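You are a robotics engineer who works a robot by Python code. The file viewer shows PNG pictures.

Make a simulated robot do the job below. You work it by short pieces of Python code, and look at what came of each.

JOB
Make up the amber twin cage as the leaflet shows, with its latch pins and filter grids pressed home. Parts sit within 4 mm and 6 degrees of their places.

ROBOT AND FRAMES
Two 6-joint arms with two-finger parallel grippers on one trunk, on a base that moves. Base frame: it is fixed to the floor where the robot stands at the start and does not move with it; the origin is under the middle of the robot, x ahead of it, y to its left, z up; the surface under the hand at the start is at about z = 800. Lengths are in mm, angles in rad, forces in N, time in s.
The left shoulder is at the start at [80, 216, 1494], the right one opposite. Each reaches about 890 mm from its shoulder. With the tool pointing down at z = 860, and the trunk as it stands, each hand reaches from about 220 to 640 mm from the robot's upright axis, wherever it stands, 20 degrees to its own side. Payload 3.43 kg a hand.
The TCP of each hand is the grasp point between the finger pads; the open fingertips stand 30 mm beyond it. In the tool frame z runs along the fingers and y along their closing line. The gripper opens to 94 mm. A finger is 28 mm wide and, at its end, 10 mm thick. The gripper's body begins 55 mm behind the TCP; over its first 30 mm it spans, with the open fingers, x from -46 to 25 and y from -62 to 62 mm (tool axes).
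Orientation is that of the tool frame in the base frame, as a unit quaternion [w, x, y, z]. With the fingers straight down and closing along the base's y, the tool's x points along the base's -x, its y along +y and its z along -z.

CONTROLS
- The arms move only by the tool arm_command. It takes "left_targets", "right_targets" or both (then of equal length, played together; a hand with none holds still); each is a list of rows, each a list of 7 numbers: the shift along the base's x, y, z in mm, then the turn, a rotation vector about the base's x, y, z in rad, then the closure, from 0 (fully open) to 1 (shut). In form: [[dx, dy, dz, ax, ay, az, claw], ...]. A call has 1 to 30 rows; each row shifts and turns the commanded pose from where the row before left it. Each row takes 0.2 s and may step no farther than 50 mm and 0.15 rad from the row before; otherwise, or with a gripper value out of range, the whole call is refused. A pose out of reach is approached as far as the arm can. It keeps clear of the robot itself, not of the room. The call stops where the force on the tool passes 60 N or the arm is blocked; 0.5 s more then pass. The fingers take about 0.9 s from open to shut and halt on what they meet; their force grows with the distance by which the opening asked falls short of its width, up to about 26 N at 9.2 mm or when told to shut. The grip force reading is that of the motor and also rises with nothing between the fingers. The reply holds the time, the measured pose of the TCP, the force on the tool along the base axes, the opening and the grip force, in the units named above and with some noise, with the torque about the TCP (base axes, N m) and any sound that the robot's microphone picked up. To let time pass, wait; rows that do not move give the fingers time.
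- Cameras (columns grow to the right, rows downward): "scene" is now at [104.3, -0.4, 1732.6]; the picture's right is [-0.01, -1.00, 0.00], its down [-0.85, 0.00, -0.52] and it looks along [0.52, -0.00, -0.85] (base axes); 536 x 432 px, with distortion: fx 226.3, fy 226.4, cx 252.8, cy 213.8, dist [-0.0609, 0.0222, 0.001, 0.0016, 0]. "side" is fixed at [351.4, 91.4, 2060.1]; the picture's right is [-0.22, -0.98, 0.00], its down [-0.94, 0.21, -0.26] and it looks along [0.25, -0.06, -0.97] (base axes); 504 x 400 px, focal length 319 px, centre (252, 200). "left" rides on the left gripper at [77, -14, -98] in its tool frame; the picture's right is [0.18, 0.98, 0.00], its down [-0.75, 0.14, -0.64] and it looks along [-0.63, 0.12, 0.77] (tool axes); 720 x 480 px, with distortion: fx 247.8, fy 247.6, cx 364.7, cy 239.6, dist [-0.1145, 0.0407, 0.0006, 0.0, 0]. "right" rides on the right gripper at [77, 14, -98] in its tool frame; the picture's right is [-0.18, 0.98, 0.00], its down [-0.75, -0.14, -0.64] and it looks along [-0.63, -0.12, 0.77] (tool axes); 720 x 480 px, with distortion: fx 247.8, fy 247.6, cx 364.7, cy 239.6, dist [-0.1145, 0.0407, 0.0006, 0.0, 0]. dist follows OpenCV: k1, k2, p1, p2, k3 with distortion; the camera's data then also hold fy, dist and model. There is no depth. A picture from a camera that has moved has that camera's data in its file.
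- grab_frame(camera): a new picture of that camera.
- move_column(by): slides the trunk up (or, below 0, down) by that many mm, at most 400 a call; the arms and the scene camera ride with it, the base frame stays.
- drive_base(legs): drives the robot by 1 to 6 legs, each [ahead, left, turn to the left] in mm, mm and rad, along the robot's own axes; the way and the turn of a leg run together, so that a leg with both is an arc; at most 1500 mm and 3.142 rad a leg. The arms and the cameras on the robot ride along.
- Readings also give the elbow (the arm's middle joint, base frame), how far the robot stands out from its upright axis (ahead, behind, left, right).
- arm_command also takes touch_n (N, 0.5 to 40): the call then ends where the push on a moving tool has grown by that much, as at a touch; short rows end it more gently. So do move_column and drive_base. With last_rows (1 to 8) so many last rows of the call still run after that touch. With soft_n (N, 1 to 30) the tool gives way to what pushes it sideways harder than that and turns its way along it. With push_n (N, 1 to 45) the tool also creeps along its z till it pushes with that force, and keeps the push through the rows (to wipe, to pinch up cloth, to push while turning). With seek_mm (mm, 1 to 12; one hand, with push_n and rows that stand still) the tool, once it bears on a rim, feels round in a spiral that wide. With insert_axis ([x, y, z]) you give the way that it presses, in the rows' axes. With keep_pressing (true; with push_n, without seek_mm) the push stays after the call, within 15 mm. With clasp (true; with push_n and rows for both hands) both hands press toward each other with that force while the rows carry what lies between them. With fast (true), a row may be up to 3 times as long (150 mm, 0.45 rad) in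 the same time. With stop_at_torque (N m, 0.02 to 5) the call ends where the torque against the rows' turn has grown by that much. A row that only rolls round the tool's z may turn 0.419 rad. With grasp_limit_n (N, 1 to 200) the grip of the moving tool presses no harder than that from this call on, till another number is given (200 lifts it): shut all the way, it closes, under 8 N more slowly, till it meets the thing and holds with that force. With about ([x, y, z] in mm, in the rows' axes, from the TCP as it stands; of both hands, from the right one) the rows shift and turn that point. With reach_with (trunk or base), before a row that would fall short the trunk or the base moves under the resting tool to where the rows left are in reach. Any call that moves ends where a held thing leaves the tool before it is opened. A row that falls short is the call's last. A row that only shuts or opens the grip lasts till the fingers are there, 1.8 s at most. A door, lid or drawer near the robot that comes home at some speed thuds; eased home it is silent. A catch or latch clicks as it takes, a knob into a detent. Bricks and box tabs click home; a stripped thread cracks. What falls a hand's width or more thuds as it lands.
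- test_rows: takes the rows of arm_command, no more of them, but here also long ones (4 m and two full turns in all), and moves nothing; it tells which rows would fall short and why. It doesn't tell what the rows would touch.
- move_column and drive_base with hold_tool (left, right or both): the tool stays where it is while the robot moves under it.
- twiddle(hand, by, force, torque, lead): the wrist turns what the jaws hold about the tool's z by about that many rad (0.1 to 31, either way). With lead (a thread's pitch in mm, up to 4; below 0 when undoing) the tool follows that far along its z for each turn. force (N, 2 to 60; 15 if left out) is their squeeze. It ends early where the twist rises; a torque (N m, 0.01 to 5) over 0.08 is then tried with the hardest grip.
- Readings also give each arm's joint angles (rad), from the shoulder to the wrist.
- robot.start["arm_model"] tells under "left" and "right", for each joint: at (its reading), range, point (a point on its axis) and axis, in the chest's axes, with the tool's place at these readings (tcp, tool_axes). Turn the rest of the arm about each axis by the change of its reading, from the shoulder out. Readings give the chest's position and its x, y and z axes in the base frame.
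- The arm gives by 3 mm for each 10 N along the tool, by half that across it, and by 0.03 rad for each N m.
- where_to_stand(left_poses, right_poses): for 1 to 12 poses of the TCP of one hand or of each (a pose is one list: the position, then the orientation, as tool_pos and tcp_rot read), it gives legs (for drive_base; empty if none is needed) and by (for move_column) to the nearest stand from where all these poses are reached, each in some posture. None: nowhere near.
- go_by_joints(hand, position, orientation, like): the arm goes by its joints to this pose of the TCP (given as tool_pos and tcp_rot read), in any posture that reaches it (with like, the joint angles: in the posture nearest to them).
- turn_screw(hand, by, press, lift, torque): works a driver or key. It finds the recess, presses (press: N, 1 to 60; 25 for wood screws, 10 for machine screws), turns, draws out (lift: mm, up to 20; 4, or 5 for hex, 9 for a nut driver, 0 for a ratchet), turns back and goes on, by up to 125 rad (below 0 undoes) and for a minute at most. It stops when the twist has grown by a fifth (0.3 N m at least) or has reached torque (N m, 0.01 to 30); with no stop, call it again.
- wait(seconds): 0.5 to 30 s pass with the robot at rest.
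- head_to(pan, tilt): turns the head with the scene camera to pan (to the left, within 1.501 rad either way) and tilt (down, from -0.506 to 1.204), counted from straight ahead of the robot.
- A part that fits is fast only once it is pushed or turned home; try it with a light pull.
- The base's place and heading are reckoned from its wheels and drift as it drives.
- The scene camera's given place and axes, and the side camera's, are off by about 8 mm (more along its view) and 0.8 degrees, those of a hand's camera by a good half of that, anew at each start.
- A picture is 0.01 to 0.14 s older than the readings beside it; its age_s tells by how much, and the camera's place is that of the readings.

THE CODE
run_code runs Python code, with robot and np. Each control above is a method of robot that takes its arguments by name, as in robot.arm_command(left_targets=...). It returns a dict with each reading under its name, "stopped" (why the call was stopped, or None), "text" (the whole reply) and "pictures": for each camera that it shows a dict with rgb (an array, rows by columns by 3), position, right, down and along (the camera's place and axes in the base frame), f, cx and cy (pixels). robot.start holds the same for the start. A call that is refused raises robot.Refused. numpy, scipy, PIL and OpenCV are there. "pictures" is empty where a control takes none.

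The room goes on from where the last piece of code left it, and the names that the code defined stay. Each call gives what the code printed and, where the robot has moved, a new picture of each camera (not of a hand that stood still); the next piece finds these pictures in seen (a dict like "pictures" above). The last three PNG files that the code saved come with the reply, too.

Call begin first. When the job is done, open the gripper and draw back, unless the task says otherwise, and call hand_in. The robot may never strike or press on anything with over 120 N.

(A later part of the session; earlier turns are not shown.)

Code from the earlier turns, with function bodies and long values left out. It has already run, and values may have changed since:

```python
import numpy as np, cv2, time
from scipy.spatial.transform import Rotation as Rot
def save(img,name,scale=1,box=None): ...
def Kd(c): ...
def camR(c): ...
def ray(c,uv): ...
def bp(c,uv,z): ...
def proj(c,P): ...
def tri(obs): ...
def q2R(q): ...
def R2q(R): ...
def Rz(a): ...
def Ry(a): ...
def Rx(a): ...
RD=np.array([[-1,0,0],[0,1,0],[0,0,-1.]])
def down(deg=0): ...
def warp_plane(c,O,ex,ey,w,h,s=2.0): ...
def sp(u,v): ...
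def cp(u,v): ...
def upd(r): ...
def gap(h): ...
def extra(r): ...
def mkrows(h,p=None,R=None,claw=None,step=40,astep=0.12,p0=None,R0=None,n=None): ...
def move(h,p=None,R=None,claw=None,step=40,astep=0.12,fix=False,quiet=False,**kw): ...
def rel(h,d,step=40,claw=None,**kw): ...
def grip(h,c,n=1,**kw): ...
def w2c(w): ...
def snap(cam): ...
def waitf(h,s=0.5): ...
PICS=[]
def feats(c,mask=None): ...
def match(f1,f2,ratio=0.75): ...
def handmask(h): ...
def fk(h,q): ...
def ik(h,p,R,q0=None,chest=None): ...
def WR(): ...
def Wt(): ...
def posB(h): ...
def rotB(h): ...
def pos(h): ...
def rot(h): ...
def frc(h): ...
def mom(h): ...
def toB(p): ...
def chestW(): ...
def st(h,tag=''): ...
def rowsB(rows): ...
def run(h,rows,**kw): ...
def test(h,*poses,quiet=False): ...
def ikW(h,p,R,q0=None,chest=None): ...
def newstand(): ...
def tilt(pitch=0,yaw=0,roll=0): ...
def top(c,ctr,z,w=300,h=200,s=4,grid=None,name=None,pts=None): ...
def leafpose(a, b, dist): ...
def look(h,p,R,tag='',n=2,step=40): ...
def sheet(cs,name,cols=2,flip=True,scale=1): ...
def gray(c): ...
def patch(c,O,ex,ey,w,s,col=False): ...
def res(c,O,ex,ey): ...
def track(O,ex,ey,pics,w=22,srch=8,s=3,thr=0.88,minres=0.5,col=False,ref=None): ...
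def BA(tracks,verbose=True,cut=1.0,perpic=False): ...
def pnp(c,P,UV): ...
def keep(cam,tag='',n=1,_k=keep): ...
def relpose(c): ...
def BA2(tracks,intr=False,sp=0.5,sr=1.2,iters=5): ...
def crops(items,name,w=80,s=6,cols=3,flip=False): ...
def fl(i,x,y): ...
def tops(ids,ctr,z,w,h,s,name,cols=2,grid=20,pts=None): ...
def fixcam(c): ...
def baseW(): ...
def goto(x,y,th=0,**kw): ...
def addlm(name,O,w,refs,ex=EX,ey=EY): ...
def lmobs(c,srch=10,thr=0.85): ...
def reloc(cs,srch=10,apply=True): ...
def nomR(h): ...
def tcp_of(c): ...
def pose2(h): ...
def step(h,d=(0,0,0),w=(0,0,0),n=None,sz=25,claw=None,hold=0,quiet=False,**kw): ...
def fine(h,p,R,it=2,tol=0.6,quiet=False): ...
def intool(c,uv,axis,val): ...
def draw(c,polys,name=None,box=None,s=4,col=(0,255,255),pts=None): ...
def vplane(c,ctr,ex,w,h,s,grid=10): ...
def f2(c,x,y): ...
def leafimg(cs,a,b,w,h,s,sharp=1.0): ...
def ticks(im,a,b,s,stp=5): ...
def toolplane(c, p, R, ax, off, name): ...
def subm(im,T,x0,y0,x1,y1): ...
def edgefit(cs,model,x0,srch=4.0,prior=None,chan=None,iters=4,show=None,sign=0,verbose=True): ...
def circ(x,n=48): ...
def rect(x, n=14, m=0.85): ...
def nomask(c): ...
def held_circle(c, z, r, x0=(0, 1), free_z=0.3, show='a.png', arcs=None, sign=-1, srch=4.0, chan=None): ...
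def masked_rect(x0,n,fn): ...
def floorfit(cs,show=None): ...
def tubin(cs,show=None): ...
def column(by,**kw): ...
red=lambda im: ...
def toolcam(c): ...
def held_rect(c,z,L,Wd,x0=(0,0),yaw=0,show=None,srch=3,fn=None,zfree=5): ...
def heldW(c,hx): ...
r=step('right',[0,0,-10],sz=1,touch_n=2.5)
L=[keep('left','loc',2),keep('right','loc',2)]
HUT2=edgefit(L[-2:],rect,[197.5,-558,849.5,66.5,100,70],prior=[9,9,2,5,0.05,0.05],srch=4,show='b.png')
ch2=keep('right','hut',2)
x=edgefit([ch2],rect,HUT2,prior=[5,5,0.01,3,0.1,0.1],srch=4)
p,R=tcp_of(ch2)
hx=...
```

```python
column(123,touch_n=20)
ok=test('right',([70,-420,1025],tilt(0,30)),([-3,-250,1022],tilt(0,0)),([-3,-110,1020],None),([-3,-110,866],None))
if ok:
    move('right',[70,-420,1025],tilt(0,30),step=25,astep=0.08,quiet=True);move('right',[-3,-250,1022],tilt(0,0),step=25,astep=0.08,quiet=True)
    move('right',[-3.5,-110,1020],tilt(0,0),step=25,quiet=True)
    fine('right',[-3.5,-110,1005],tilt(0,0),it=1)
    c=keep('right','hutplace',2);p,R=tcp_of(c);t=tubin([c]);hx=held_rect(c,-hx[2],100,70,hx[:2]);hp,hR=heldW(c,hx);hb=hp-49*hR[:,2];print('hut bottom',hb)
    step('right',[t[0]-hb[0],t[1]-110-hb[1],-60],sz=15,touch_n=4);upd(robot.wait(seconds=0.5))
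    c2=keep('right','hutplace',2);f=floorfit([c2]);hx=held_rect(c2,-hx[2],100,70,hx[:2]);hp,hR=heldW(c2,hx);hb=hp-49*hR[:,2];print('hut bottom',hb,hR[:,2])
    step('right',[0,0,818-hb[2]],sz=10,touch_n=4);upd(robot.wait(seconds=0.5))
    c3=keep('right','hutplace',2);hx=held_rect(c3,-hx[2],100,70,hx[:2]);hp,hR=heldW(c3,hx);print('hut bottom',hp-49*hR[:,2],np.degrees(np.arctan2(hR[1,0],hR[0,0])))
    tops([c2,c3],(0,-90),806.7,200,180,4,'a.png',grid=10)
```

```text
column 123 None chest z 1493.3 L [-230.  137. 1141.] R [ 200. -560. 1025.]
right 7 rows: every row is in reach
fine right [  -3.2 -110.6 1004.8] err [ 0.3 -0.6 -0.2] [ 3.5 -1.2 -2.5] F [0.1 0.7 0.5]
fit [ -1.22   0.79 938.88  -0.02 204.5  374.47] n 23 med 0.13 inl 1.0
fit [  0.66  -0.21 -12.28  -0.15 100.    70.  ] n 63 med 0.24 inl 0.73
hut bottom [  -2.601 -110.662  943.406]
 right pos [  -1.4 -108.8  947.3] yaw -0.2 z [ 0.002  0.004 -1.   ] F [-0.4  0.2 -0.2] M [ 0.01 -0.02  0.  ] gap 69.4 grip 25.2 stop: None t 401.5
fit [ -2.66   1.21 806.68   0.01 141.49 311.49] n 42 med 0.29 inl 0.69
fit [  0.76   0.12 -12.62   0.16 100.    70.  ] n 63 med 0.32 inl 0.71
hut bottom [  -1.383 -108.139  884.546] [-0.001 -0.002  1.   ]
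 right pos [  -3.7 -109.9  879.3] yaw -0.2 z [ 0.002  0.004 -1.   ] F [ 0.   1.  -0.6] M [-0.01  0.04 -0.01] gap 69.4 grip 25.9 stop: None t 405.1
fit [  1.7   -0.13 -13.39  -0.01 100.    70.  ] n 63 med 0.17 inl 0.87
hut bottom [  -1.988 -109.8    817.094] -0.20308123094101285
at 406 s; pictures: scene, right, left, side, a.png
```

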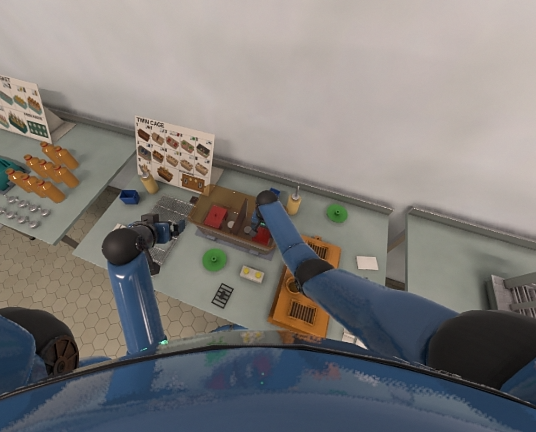

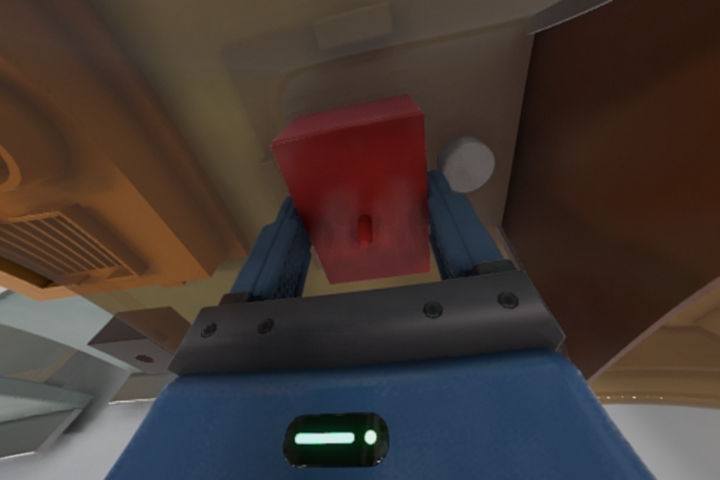

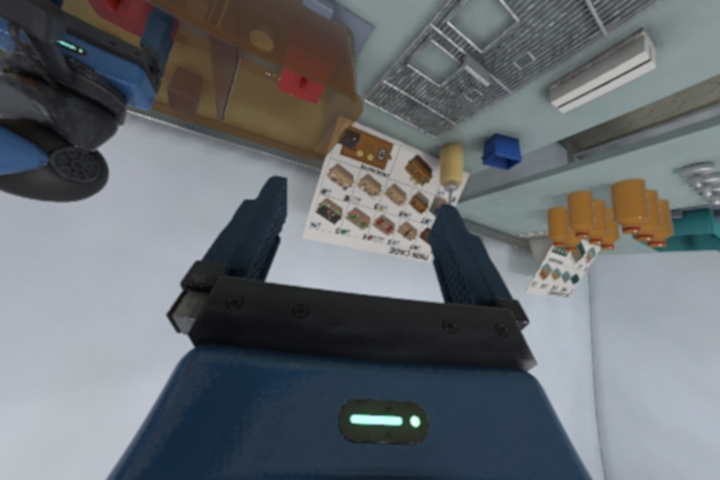

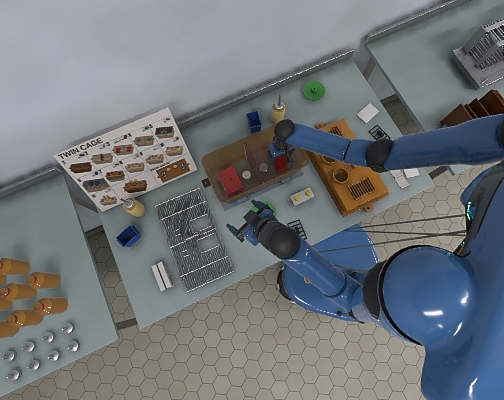

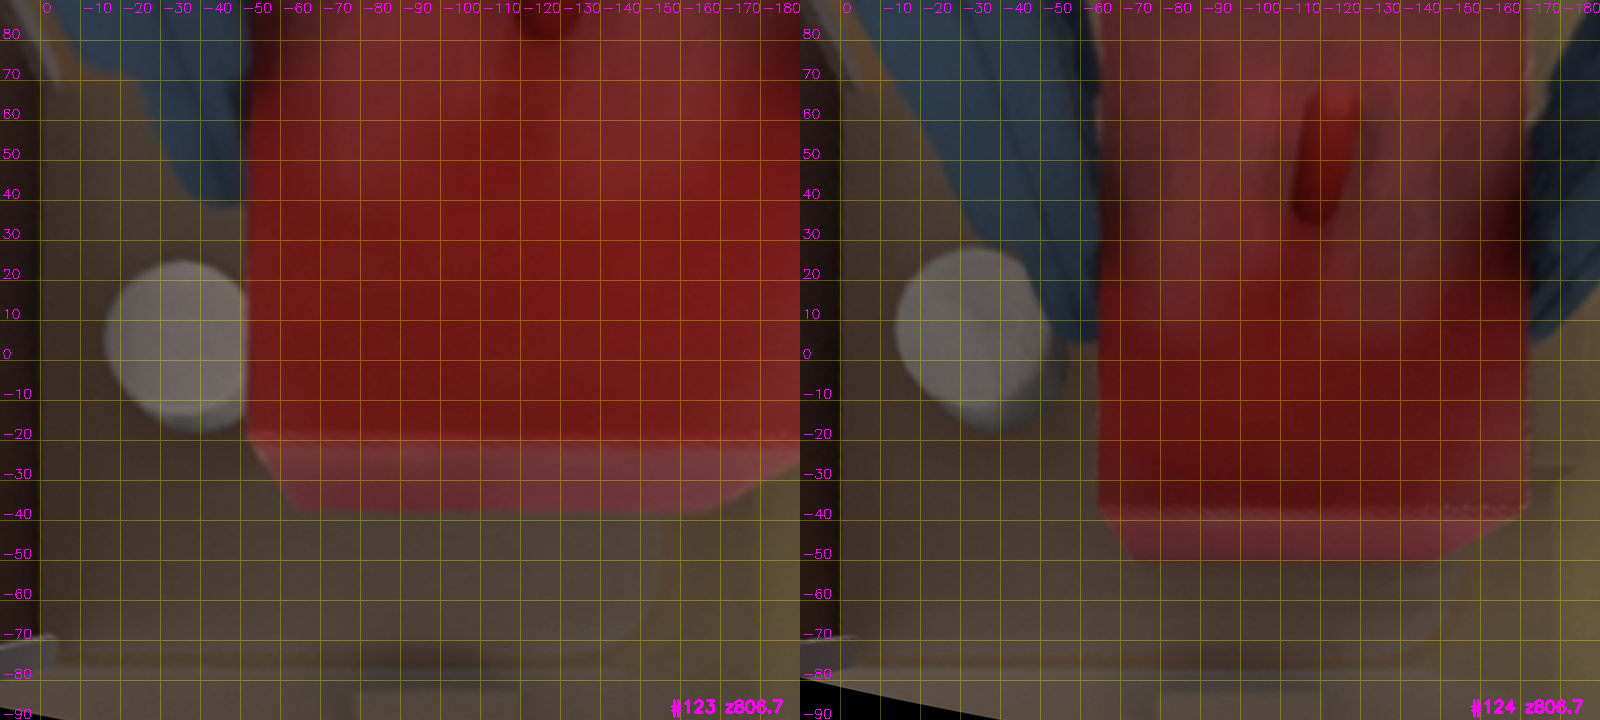

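```python
step('right',[-0.5,0.5,-6],sz=3,touch_n=3,hold=2)
r=step('right',[0,0,-10],sz=1,touch_n=2.5)
if r['stopped'] and pos('right')[2]<873:
    grip('right',w2c(76));step('right',[0,0,22],sz=5,touch_n=5);step('right',[0,3,125],sz=25)
    c4=look('right',[40,-120,1025],tilt(0,0),'hutchk');c3=look('right',[0,-130,1025],tilt(0,90),'hutchk')
    for cc in(c4,c3):
        x=edgefit([cc],rect,[-1.5,-109.5,855.7,0,100,70],prior=[9,9,1,3,0.05,0.05],srch=3);t=tubin([cc]);print('hut rel rim',x[:2]-t[:2],x[3]-t[3])
    tops([c4,c3],(0,-110),855.7,140,160,5,'a.png',grid=10)
```

```text
right pos [  -4.6 -109.9  874. ] yaw -0.2 z [ 0.002  0.004 -1.   ] F [-0.3  0.1 -1. ] M [ 0.04 -0.01  0.01] gap 69.4 grip 25.5 stop: None t 406.8
 right pos [  -1.9 -109.5  869.5] yaw -0.2 z [ 0.002  0.004 -1.   ] F [ 0.3 -0.4 -0.5] M [-0.02 -0.03 -0.01] gap 69.4 grip 25.7 stop: stopped in row 7 (right hand): the force on the tool changed by as much as was asked; the commanded pose now lies on the row's line, as far along as the tool got t 408.6
   >> stopped in row 7 (right hand): the force on the tool changed by as much as was asked; the commanded pose now lies on the row's line, as far along as the tool got
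grip right pos [  -2.1 -109.4  869.4] yaw -0.2 z [ 0.002  0.004 -1.   ] F [ 0.6 -0.8  0. ] M [-0.02 -0.03  0.  ] gap 76.5 grip 0.0 stop: None t 409.4
 right pos [  -4.1 -110.   892.3] yaw -0.2 z [ 0.002  0.004 -1.   ] F [-0.2 -0.8 -0.6] M [-0.01  0.   -0.01] gap 76.5 grip 0.0 stop: None t 410.9
 right pos [  -4.  -106.1 1015.4] yaw -0.2 z [ 0.002  0.004 -1.   ] F [-1.2  0.1  0.1] M [ 0.01 -0.   -0.01] gap 76.5 grip 0.0 stop: None t 412.5
fit [  -2.16 -109.3   855.76   -0.25   99.98   70.04] n 56 med 0.17 inl 0.95
fit [ -2.5   -0.11 938.91  -0.05 204.5  374.47] n 39 med 0.12 inl 0.97
hut rel rim [   0.335 -109.186] -0.2074945751721412
fit [   0.1  -107.62  855.55    0.01   99.99   70.01] n 53 med 0.14 inl 0.92
fit [ -0.01   0.79 939.68  -0.17 204.5  374.47] n 30 med 0.16 inl 1.0
hut rel rim [   0.111 -108.405] 0.18378276080777806
at 417 s; pictures: scene, right, side, a.png
```

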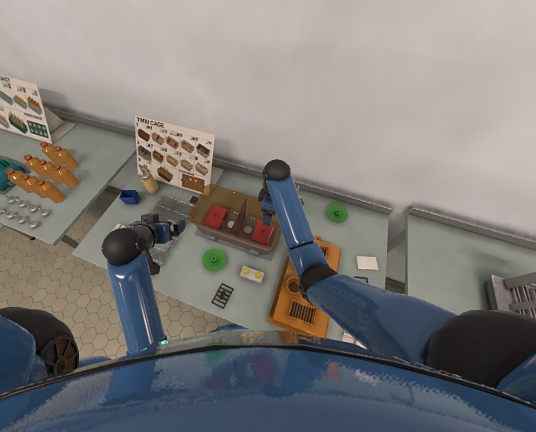

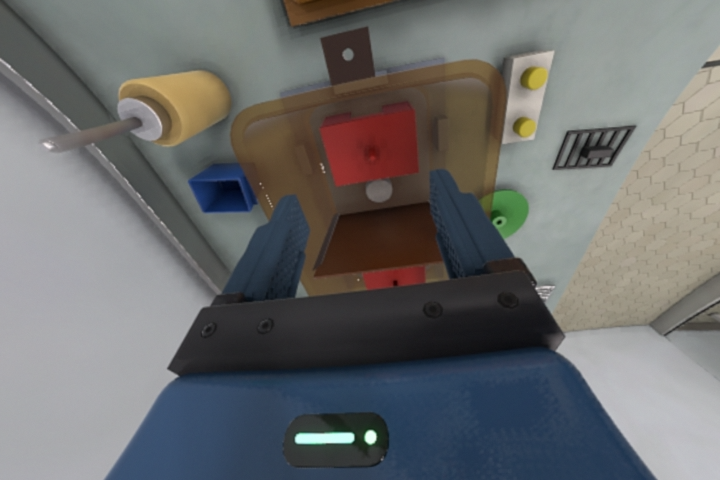

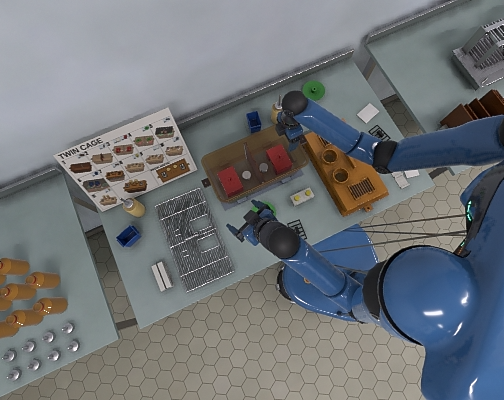

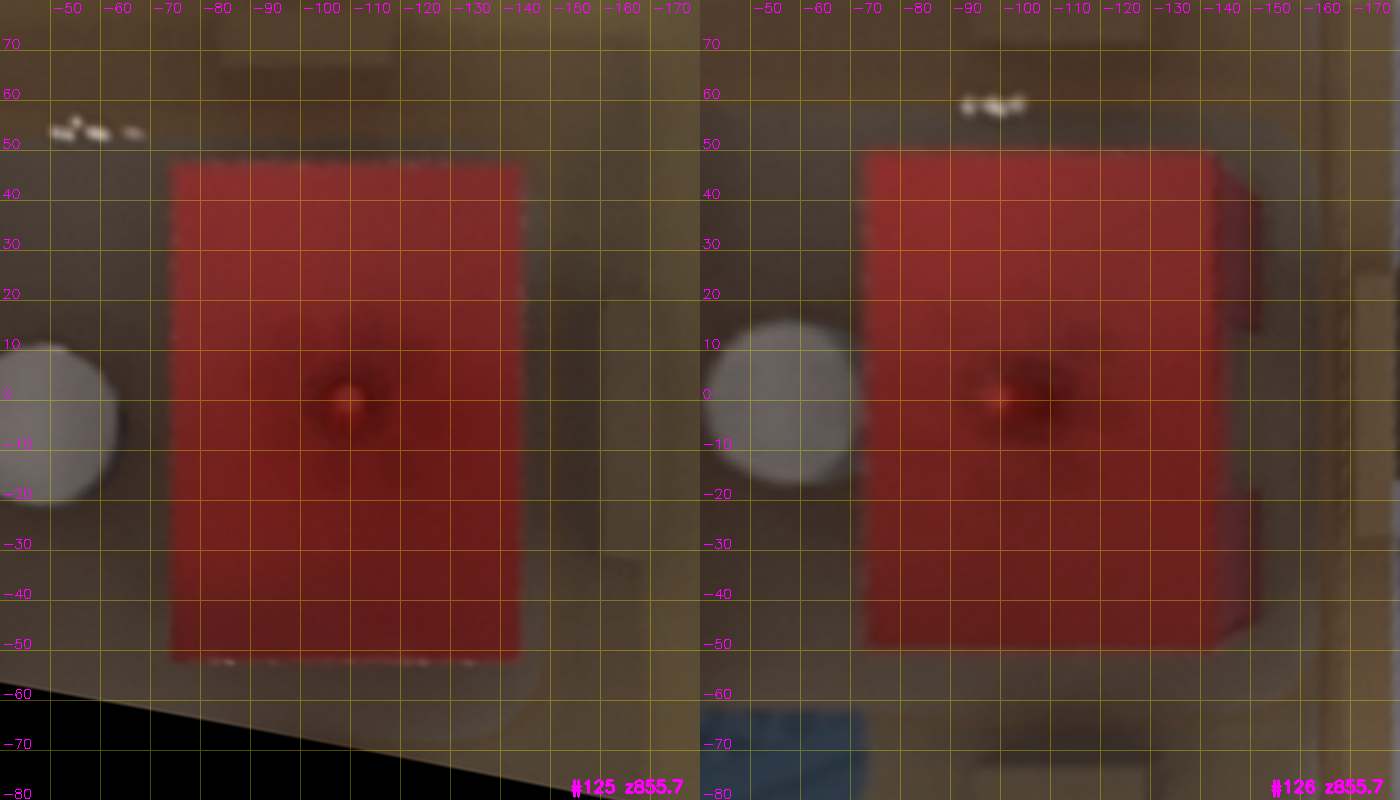

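```python
move('right',[20,-330,1030],tilt(0,0),claw=w2c(45),quiet=True)
move('right',[200,-407,1040],tilt(0,0),quiet=True)
move('right',[236,-407,1060],tilt(0,0),quiet=True)
column(-40,hold_tool='right')
column(-135,touch_n=20);upd(robot.wait(seconds=0.5))
cw=keep('right','wheel',2)
grn=lambda im:(im[...,1]-0.5*im[...,0]-0.5*im[...,2])
WP=[cw,PICS[117],PICS[118],PICS[56]]
D=edgefit(WP,circ,[236,-407,803,49],chan=grn,sign=-1,show='a.png')
Bo=edgefit(WP[:3],circ,[D[0],D[1],820,4.5],srch=2.5,chan=lambda im:im[...,1],sign=1,show='b.png')
crops([(cw,(364,160))],'c.png',w=140,s=6,cols=1)
```

```text
column -40 None chest z 1455.4 L [-228.  137. 1100.] R [ 236. -406. 1061.]
column -135 None chest z 1318.5 L [-229.  136.  966.] R [ 236. -407.  926.]
fit [ 234.18 -404.52  812.13   50.06] n 171 med 0.24 inl 0.77
fit [ 234.38 -404.54  823.19    4.07] n 144 med 0.27 inl 0.84
at 434 s; pictures: scene, right, left, side, a.png, b.png, c.png
```

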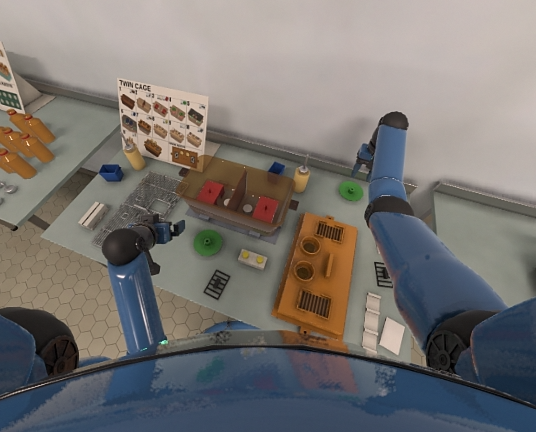

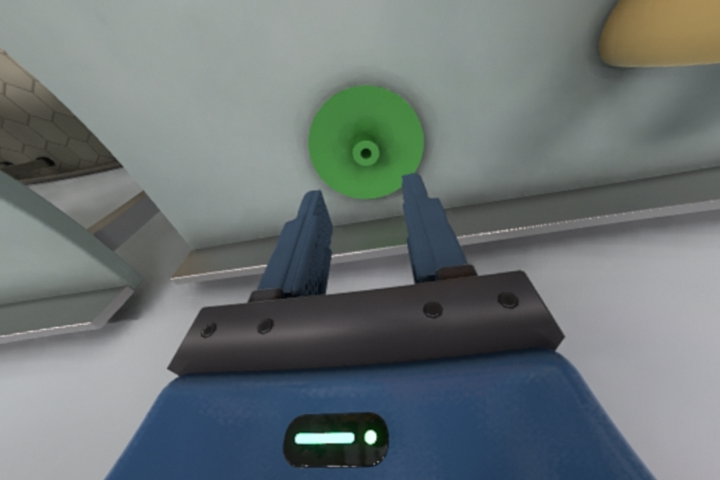

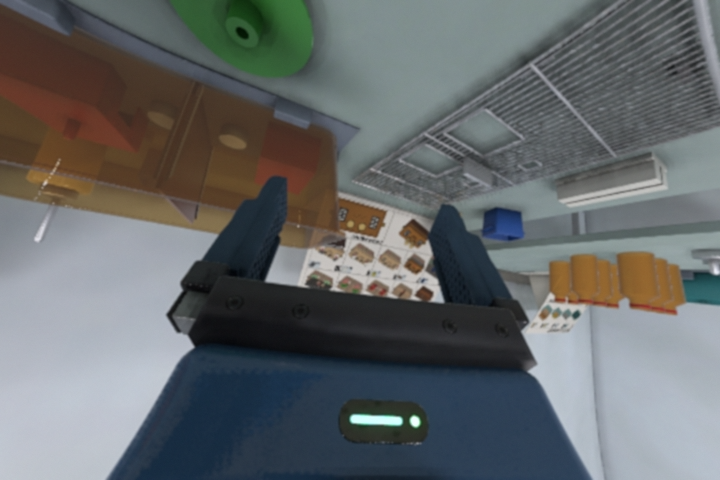

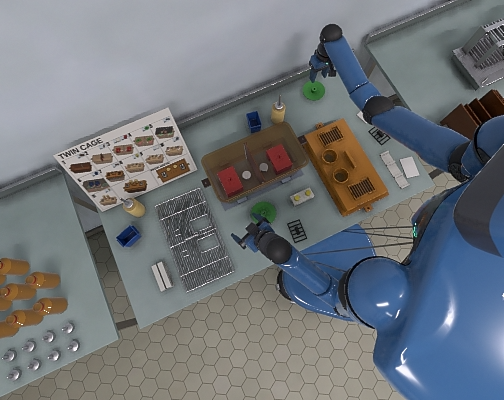

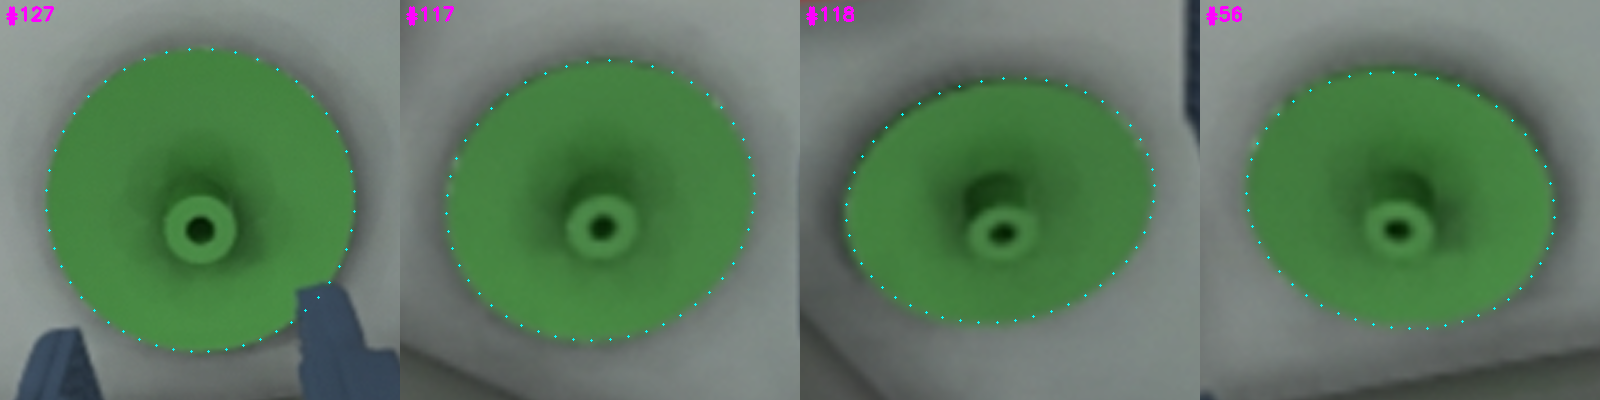

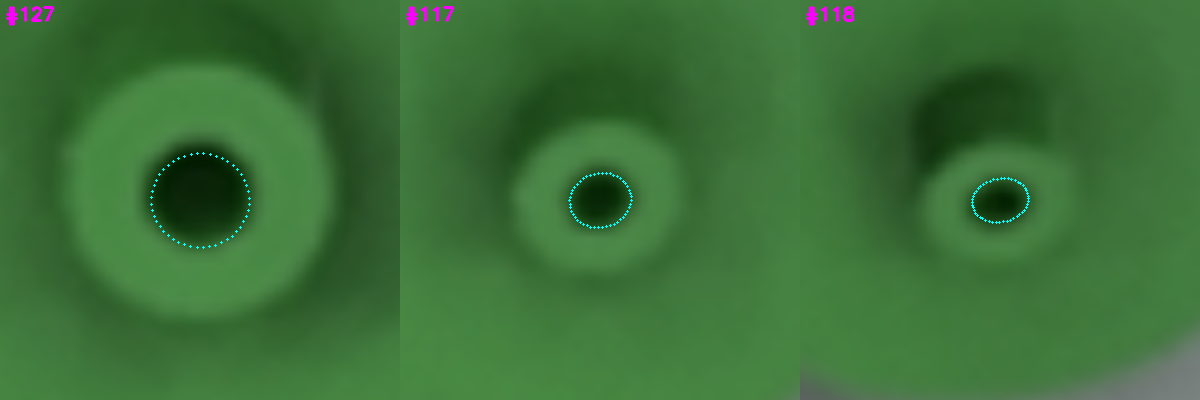

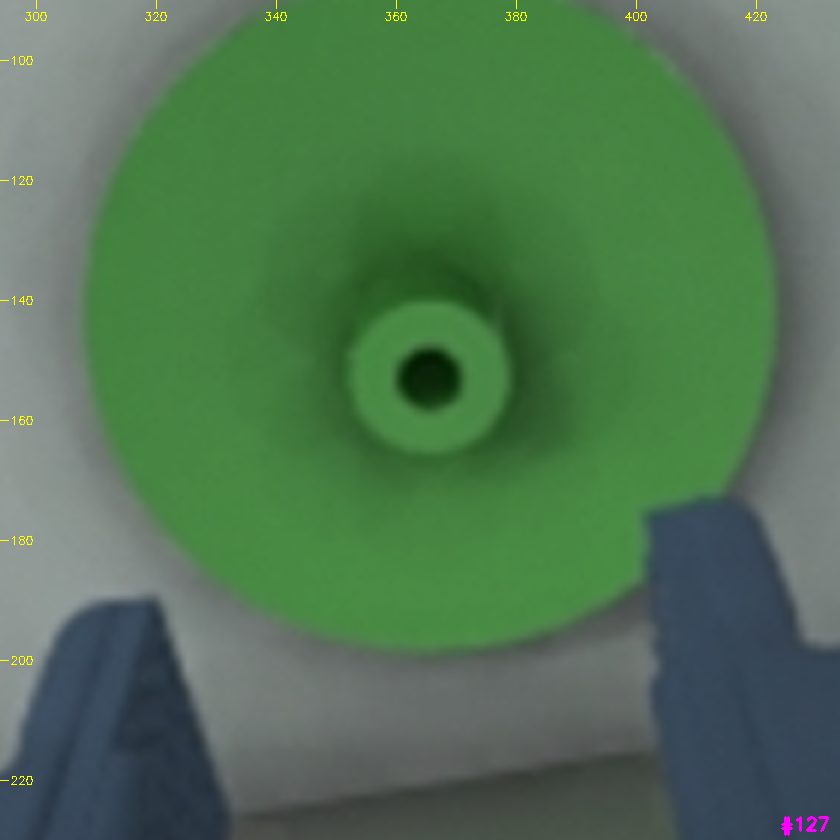

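```python
def pick_wheel(h,c,xy0,yaw=0):
    x=edgefit([c],circ,[xy0[0],xy0[1],812,50],prior=[9,9,3,0.01],chan=grn,sign=-1);p,R=tcp_of(c)
    print('hand',p,'wheel',x)
    step(h,[x[0]-p[0],x[1]-p[1],866-p[2]],w=Rot.from_matrix(tilt(0,yaw)@R.T).as_rotvec(),claw=w2c(34),sz=12,touch_n=5);upd(robot.wait(seconds=0.5))
    c=keep(h,'wheel',2);p,R=tcp_of(c)
    b=edgefit([c],circ,[x[0],x[1],822,4.4],prior=[9,9,0.01,0.5],srch=3,chan=lambda im:im[...,1],sign=1);print('bore - tcp',b[:3]-p)
    step(h,[b[0]-p[0],b[1]-p[1],839.5-p[2]],sz=6,touch_n=4)
    grip(h,1.0,grasp_limit_n=200);waitf(h)
    c0=keep(h,'wheel',2);p0,R0=tcp_of(c0);print(p0)
    step(h,[0,0,40],sz=8);upd(robot.wait(seconds=0.5))
    return keep(h,'wheel',2),p0
def wheel_in_hand(c,z0,show=None):
    d=toolcam(c);d['mask']=np.full((480,720),255,np.uint8)
    def mod(x):
        P,N=circ([0,0,0,x[3]],72);m=N[:,0]<-0.05
        Rr=Ry(x[4]/1000)@Rx(x[5]/1000);return P[m]@Rr.T+x[:3],N[m]
    x=edgefit([d],mod,[0,0,-z0-10,50,0,0],prior=[9,9,3,0.01,1e-3,1e-3],chan=grn,sign=-1,show=show)
    b=edgefit([d],circ,[x[0],x[1],x[2]+10,4.4],prior=[9,9,0.01,0.5],srch=2.5,chan=lambda im:im[...,1],sign=1)
    return x,b
c,p0=pick_wheel('right',cw,D[:2])
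wx,wb=wheel_in_hand(c,p0[2]-822,'a.png')
save(top(toolcam(c),(0,0),wb[2],80,80,8,grid=5),'b.png')
```

```text
fit [ 234.05 -404.54  812.27   50.  ] n 46 med 0.06 inl 1.0
hand [ 235.505 -405.996  925.896] wheel [ 234.051 -404.538  812.269   50.   ]
 right pos [ 233.4 -403.9  867.1] yaw 0.2 z [ 0.002 -0.002 -1.   ] F [-0.4  0.8  0.4] M [-0.01  0.   -0.01] gap 34.5 grip 0.1 stop: None t 436.7
fit [ 235.58 -404.96  822.      4.44] n 48 med 0.06 inl 1.0
bore - tcp [  0.82   -0.751 -44.26 ]
 right pos [ 233.8 -405.5  839.2] yaw 0.2 z [-0.    -0.004 -1.   ] F [-0.1 -0.3  0.4] M [-0.01 -0.01  0.04] gap 34.5 grip 0.0 stop: None t 438.8
grip right pos [ 234.3 -404.8  839. ] yaw 0.2 z [-0.    -0.004 -1.   ] F [0.4 0.6 0.4] M [0.01 0.01 0.04] gap 20.4 grip 26.4 stop: None t 439.5
wait right pos [ 234.3 -404.8  839. ] yaw 0.2 z [-0.    -0.004 -1.   ] F [-0.1  0.5 -0.5] M [0.01 0.01 0.03] gap 20.3 grip 26.2 stop: None t 440.1
[ 235.042 -405.235  839.102]
 right pos [ 234.9 -405.1  879. ] yaw 0.2 z [-0.    -0.004 -1.   ] F [-0.4  0.4 -0.6] M [-0.02 -0.01  0.02] gap 20.3 grip 26.1 stop: None t 441.6
fit [  0.24  -0.08 -27.48  50.    -0.    -0.  ] n 35 med 0.1 inl 1.0
fit [  0.92  -0.2  -17.48   4.42] n 48 med 0.07 inl 1.0
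at 442 s; pictures: scene, right, side, a.png, b.png
```

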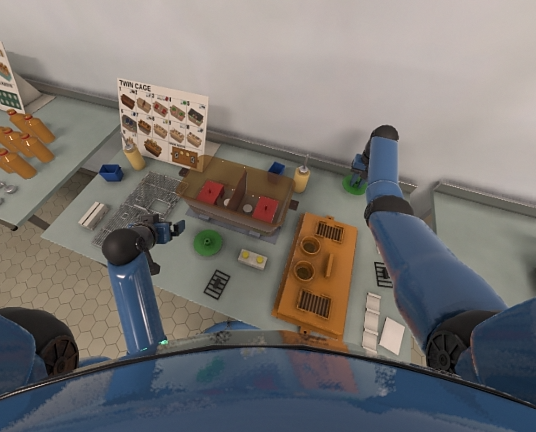

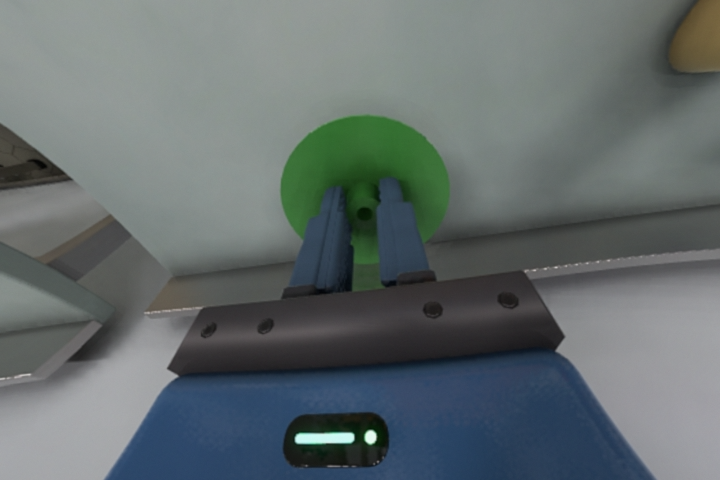

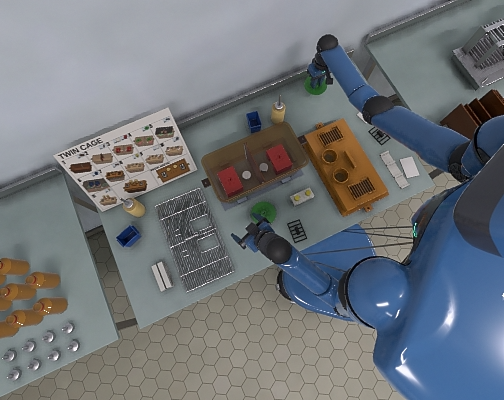

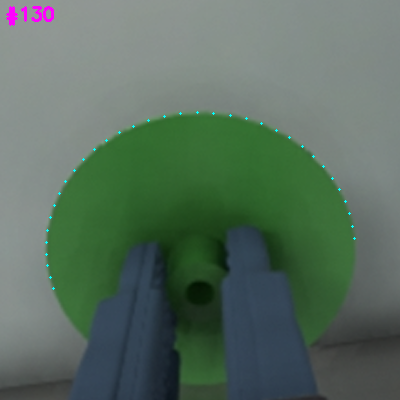

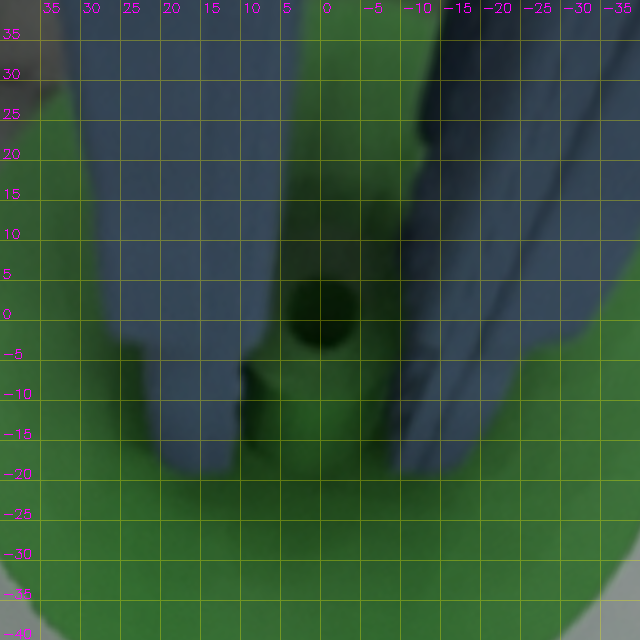

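```python
def hut_under(c,y,show=None,x=-1.5):
    d=dict(c);im=c['rgb'].astype(np.float32)
    bad=(grn(im)>12)|((im[...,2]-im[...,0])>8)
    m=np.where(cv2.dilate(bad.astype(np.uint8),np.ones((3,3),np.uint8))>0,0,255).astype(np.uint8);m[275:]=0;d['mask']=m
    mod=masked_rect([0,0,0,0,100,70],50,lambda Q,lon:np.where(lon,np.abs(Q[:,1])<32,np.abs(Q[:,0])<47))
    return edgefit([d],mod,[x,y,855.7,0,100,70],prior=[9,9,0.5,2,0.01,0.01],srch=2.5,show=show)
def wheel_err(h,y,show=None,x=-1.5):
    upd(robot.wait(seconds=0.5));c=keep(h,'wheelplace',3)
    hx=hut_under(c,y,show,x);wx_,wb_=wheel_in_hand(c,-wx[2]-10);p,R=tcp_of(c)
    b=p+R@RD.T@(wx_[:3]-[0,0,12]);print('tcp',p,'wheel bottom',b,'hut',hx[:3],'-> err',(b-hx[:3]).round(2),'axis',R[:,2]);return b-hx[:3],c
column(175,touch_n=20)
if test('right',([20,-330,1020],tilt(0,0)),([-2,-109,1005],None),([-2,-109,890],None)):
    move('right',[20,-330,1020],tilt(0,0),step=25,quiet=True);move('right',[-2,-109,1005],tilt(0,0),step=25,quiet=True)
    fine('right',[-1.5,-108.7,960],tilt(0,0),it=1)
    e,c=wheel_err('right',-108.7)
    step('right',[-e[0],-e[1],25-e[2]],sz=10,touch_n=3,hold=2)
    e,c=wheel_err('right',-108.7,'a.png')
```

```text
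column 175 None chest z 1490.6 L [-229.  136. 1141.] R [ 235. -406. 1053.]
right 5 rows: every row is in reach
fine right [  -2.7 -108.8  958.7] err [-1.2 -0.1 -1.3] [ 3.1 -2.9  3.6] F [ 0.6 -0.2 -0.1]
fit [  -0.02 -108.64  855.36   -0.23  100.     70.  ] n 61 med 0.18 inl 0.98
fit [  0.06  -0.08 -27.21  50.    -0.    -0.  ] n 35 med 0.12 inl 1.0
fit [  0.79  -0.18 -17.21   4.46] n 48 med 0.04 inl 1.0
tcp [  -2.428 -108.17   958.972] wheel bottom [  -2.23  -108.148  919.766] hut [  -0.022 -108.638  855.362] -> err [-2.21  0.49 64.4 ] axis [ 0.004  0.003 -1.   ]
 right pos [  -0.3 -109.5  919.1] yaw 0.2 z [ 0.002  0.004 -1.   ] F [ 0.3 -0.1  0.1] M [-0.    0.03  0.  ] gap 20.3 grip 25.7 stop: None t 463.0
fit [  -1.48 -109.24  855.62   -0.43  100.     70.  ] n 57 med 0.08 inl 1.0
fit [  0.07  -0.11 -27.47  50.    -0.    -0.  ] n 35 med 0.14 inl 1.0
fit [  0.95  -0.25 -17.47   4.47] n 48 med 0.05 inl 1.0
tcp [  -0.851 -109.581  919.63 ] wheel bottom [  -0.674 -109.65   880.16 ] hut [  -1.485 -109.24   855.625] -> err [ 0.81 -0.41 24.54] axis [ 0.003  0.001 -1.   ]
at 464 s; pictures: scene, right, left, side, a.png
```

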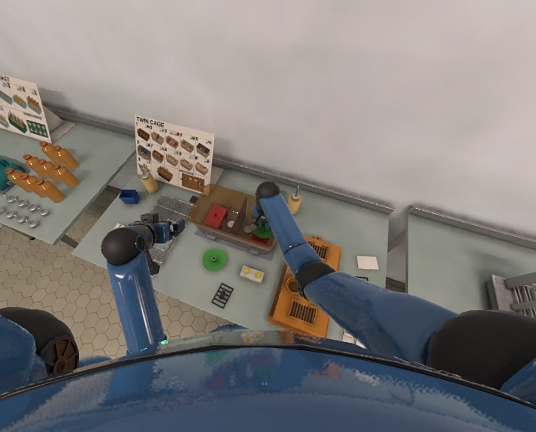

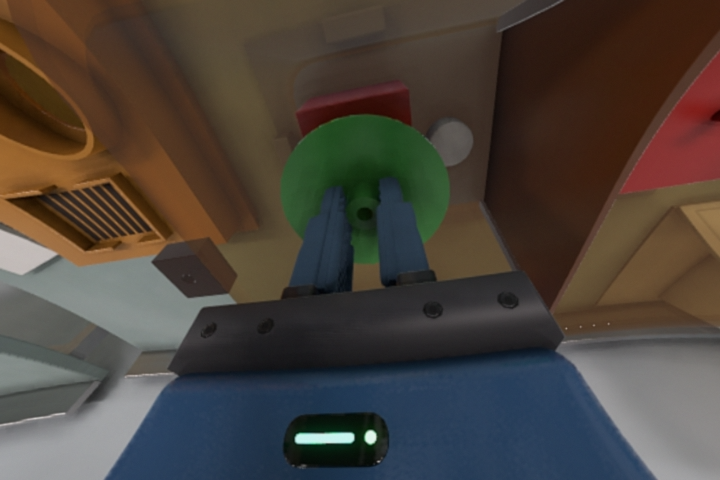

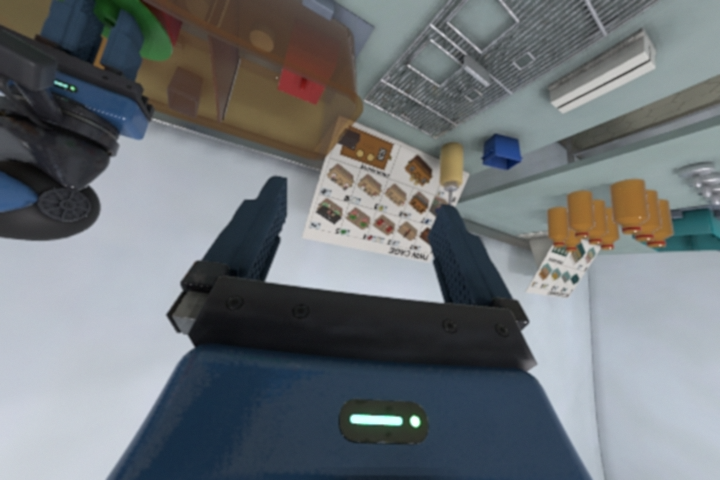

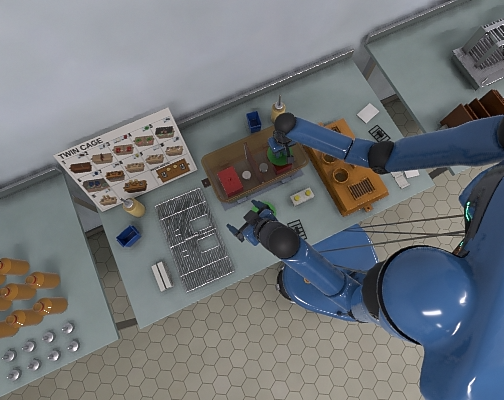

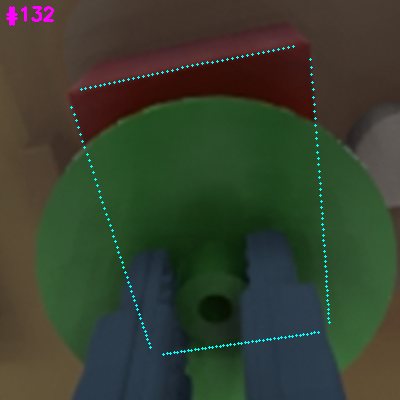

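```python
step('right',[-0.55,0.35,-1.5],hold=2,quiet=True)
e,c=wheel_err('right',-109)
r=step('right',[0,0,-27],sz=1,touch_n=2.5)
e,c=wheel_err('right',-109,'a.png')
```

```text
fit [  -0.75 -109.    854.85   -0.34  100.     70.  ] n 57 med 0.09 inl 0.98
fit [  0.03  -0.1  -27.36  50.    -0.    -0.  ] n 35 med 0.13 inl 1.0
fit [  0.88  -0.22 -17.36   4.5 ] n 48 med 0.04 inl 1.0
tcp [  -0.834 -109.896  917.162] wheel bottom [  -0.77  -109.883  877.799] hut [  -0.749 -109.003  854.85 ] -> err [-0.02 -0.88 22.95] axis [ 0.001  0.003 -1.   ]
 right pos [  -1.1 -108.4  895.4] yaw 0.2 z [ 0.004  0.002 -1.   ] F [ 1.1 -0.6  1.1] M [-0.01  0.   -0.02] gap 20.3 grip 26.5 stop: stopped in row 25 (right hand): the force on the tool changed by as much as was asked; the commanded pose now lies on the row's line, as far along as the tool got t 470.2
   >> stopped in row 25 (right hand): the force on the tool changed by as much as was asked; the commanded pose now lies on the row's line, as far along as the tool got
fit [   0.86 -109.27  855.92    0.12  100.     70.  ] n 43 med 0.11 inl 0.98
fit [  0.02  -0.11 -27.34  50.    -0.    -0.  ] n 35 med 0.14 inl 1.0
fit [  0.88  -0.21 -17.34   4.51] n 48 med 0.06 inl 1.0
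tcp [   0.263 -109.123  896.917] wheel bottom [   0.389 -109.147  857.576] hut [   0.857 -109.267  855.921] -> err [-0.47  0.12  1.66] axis [ 0.003  0.002 -1.   ]
at 471 s; pictures: scene, right, side, a.png
```

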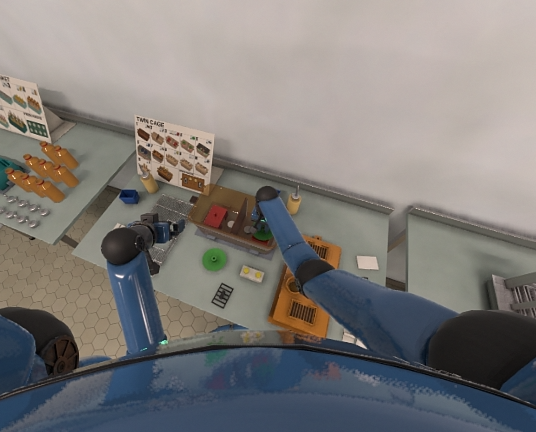

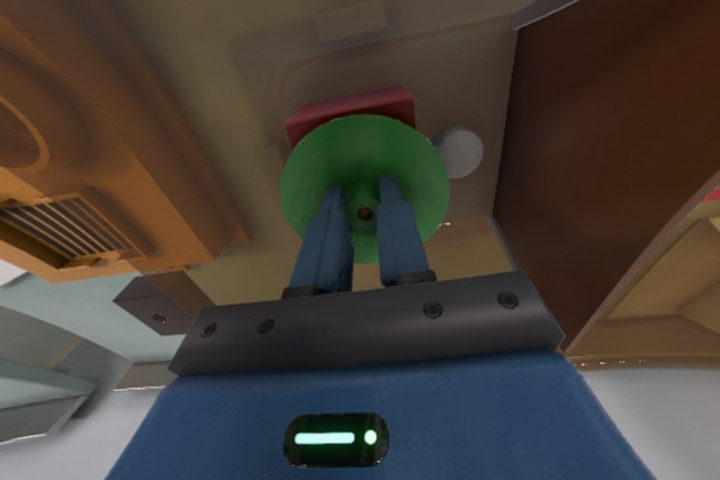

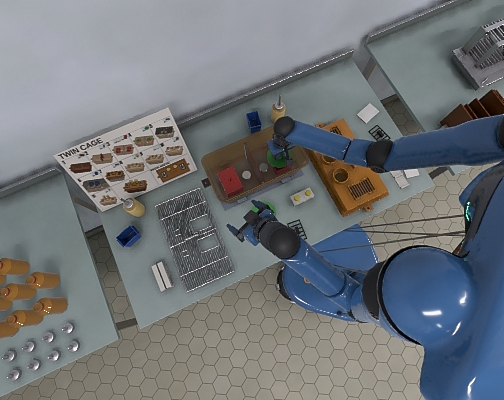

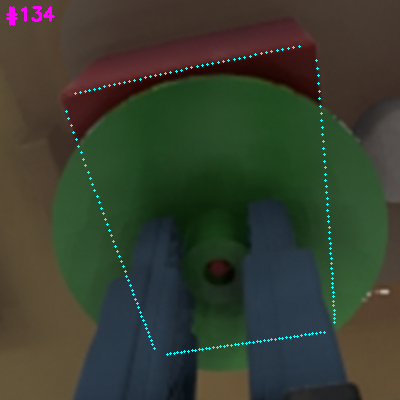

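```python
grip('right',w2c(32));step('right',[0,0,22],sz=6,touch_n=5,quiet=True);step('right',[0,0,105],sz=25,quiet=True)
c4=look('right',[40,-120,1025],tilt(0,0),'wheelchk')
x=edgefit([c4],circ,[-1,-109,868,50],prior=[9,9,3,0.01],chan=grn,sign=-1);t=tubin([c4]);print('wheel rel',x[:2]-t[:2],x[2])
move('right',[-20,-330,1030],tilt(0,0),quiet=True)
move('left',[-185,50,1020],tilt(0,0),claw=w2c(45),quiet=True)
cw=look('left',[-174,46,930],tilt(0,0),'wheel')
c,p0=pick_wheel('left',cw,(-173.6,46))
wx,wb=wheel_in_hand(c,p0[2]-822,'a.png')
save(c4['rgb'][:300,150:600],'b.png',2)
```

```text
grip right pos [  -0.5 -109.8  896.3] yaw 0.2 z [ 0.002  0.002 -1.   ] F [-1.1 -0.2 -0.1] M [-0.02  0.06 -0.01] gap 32.3 grip 0.1 stop: None t 471.4
fit [  -0.83 -109.39  868.6    50.  ] n 48 med 0.07 inl 1.0
fit [ -2.42   0.15 938.91   0.01 204.5  374.47] n 37 med 0.09 inl 0.95
wheel rel [   1.593 -109.542] 868.6003379377819
fit [-176.11   46.28  813.19   50.  ] n 47 med 0.09 inl 1.0
hand [-174.014   44.773  931.43 ] wheel [-176.106   46.278  813.187   50.   ]
 left pos [-173.5   47.9  864.7] yaw -0.3 z [ 0.002 -0.002 -1.   ] F [ 0.5 -0.1  0.4] M [-0.01  0.02 -0.02] gap 34.0 grip 0.0 stop: None t 484.3
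fit [-174.23   46.34  822.      4.31] n 48 med 0.03 inl 1.0
bore - tcp [ -0.314  -1.409 -42.41 ]
 left pos [-175.4   44.9  838.8] yaw -0.3 z [-0.    -0.002 -1.   ] F [ 0.1 -0.4  0.6] M [-0.03  0.03  0.02] gap 34.0 grip 0.1 stop: None t 486.3
grip left pos [-175.6   44.7  840.1] yaw -0.3 z [-0.    -0.002 -1.   ] F [1.2 0.2 0.8] M [-0.03 -0.01 -0.02] gap 20.9 grip 26.1 stop: None t 487.3
wait left pos [-175.6   44.7  840.1] yaw -0.3 z [-0.    -0.002 -1.   ] F [-0.4 -0.4  1.1] M [-0.   -0.02 -0.03] gap 20.9 grip 25.4 stop: None t 487.8
[-175.725   44.796  839.16 ]
 left pos [-174.4   45.5  879.6] yaw -0.3 z [-0.    -0.002 -1.   ] F [0.2 0.1 0. ] M [ 0.03 -0.01  0.01] gap 20.9 grip 26.1 stop: None t 489.2
fit [  0.22   0.92 -28.02  50.    -0.     0.  ] n 35 med 0.1 inl 1.0
fit [  1.2    1.05 -18.02   4.37] n 48 med 0.08 inl 1.0
at 490 s; pictures: scene, right, left, side, a.png, b.png
```

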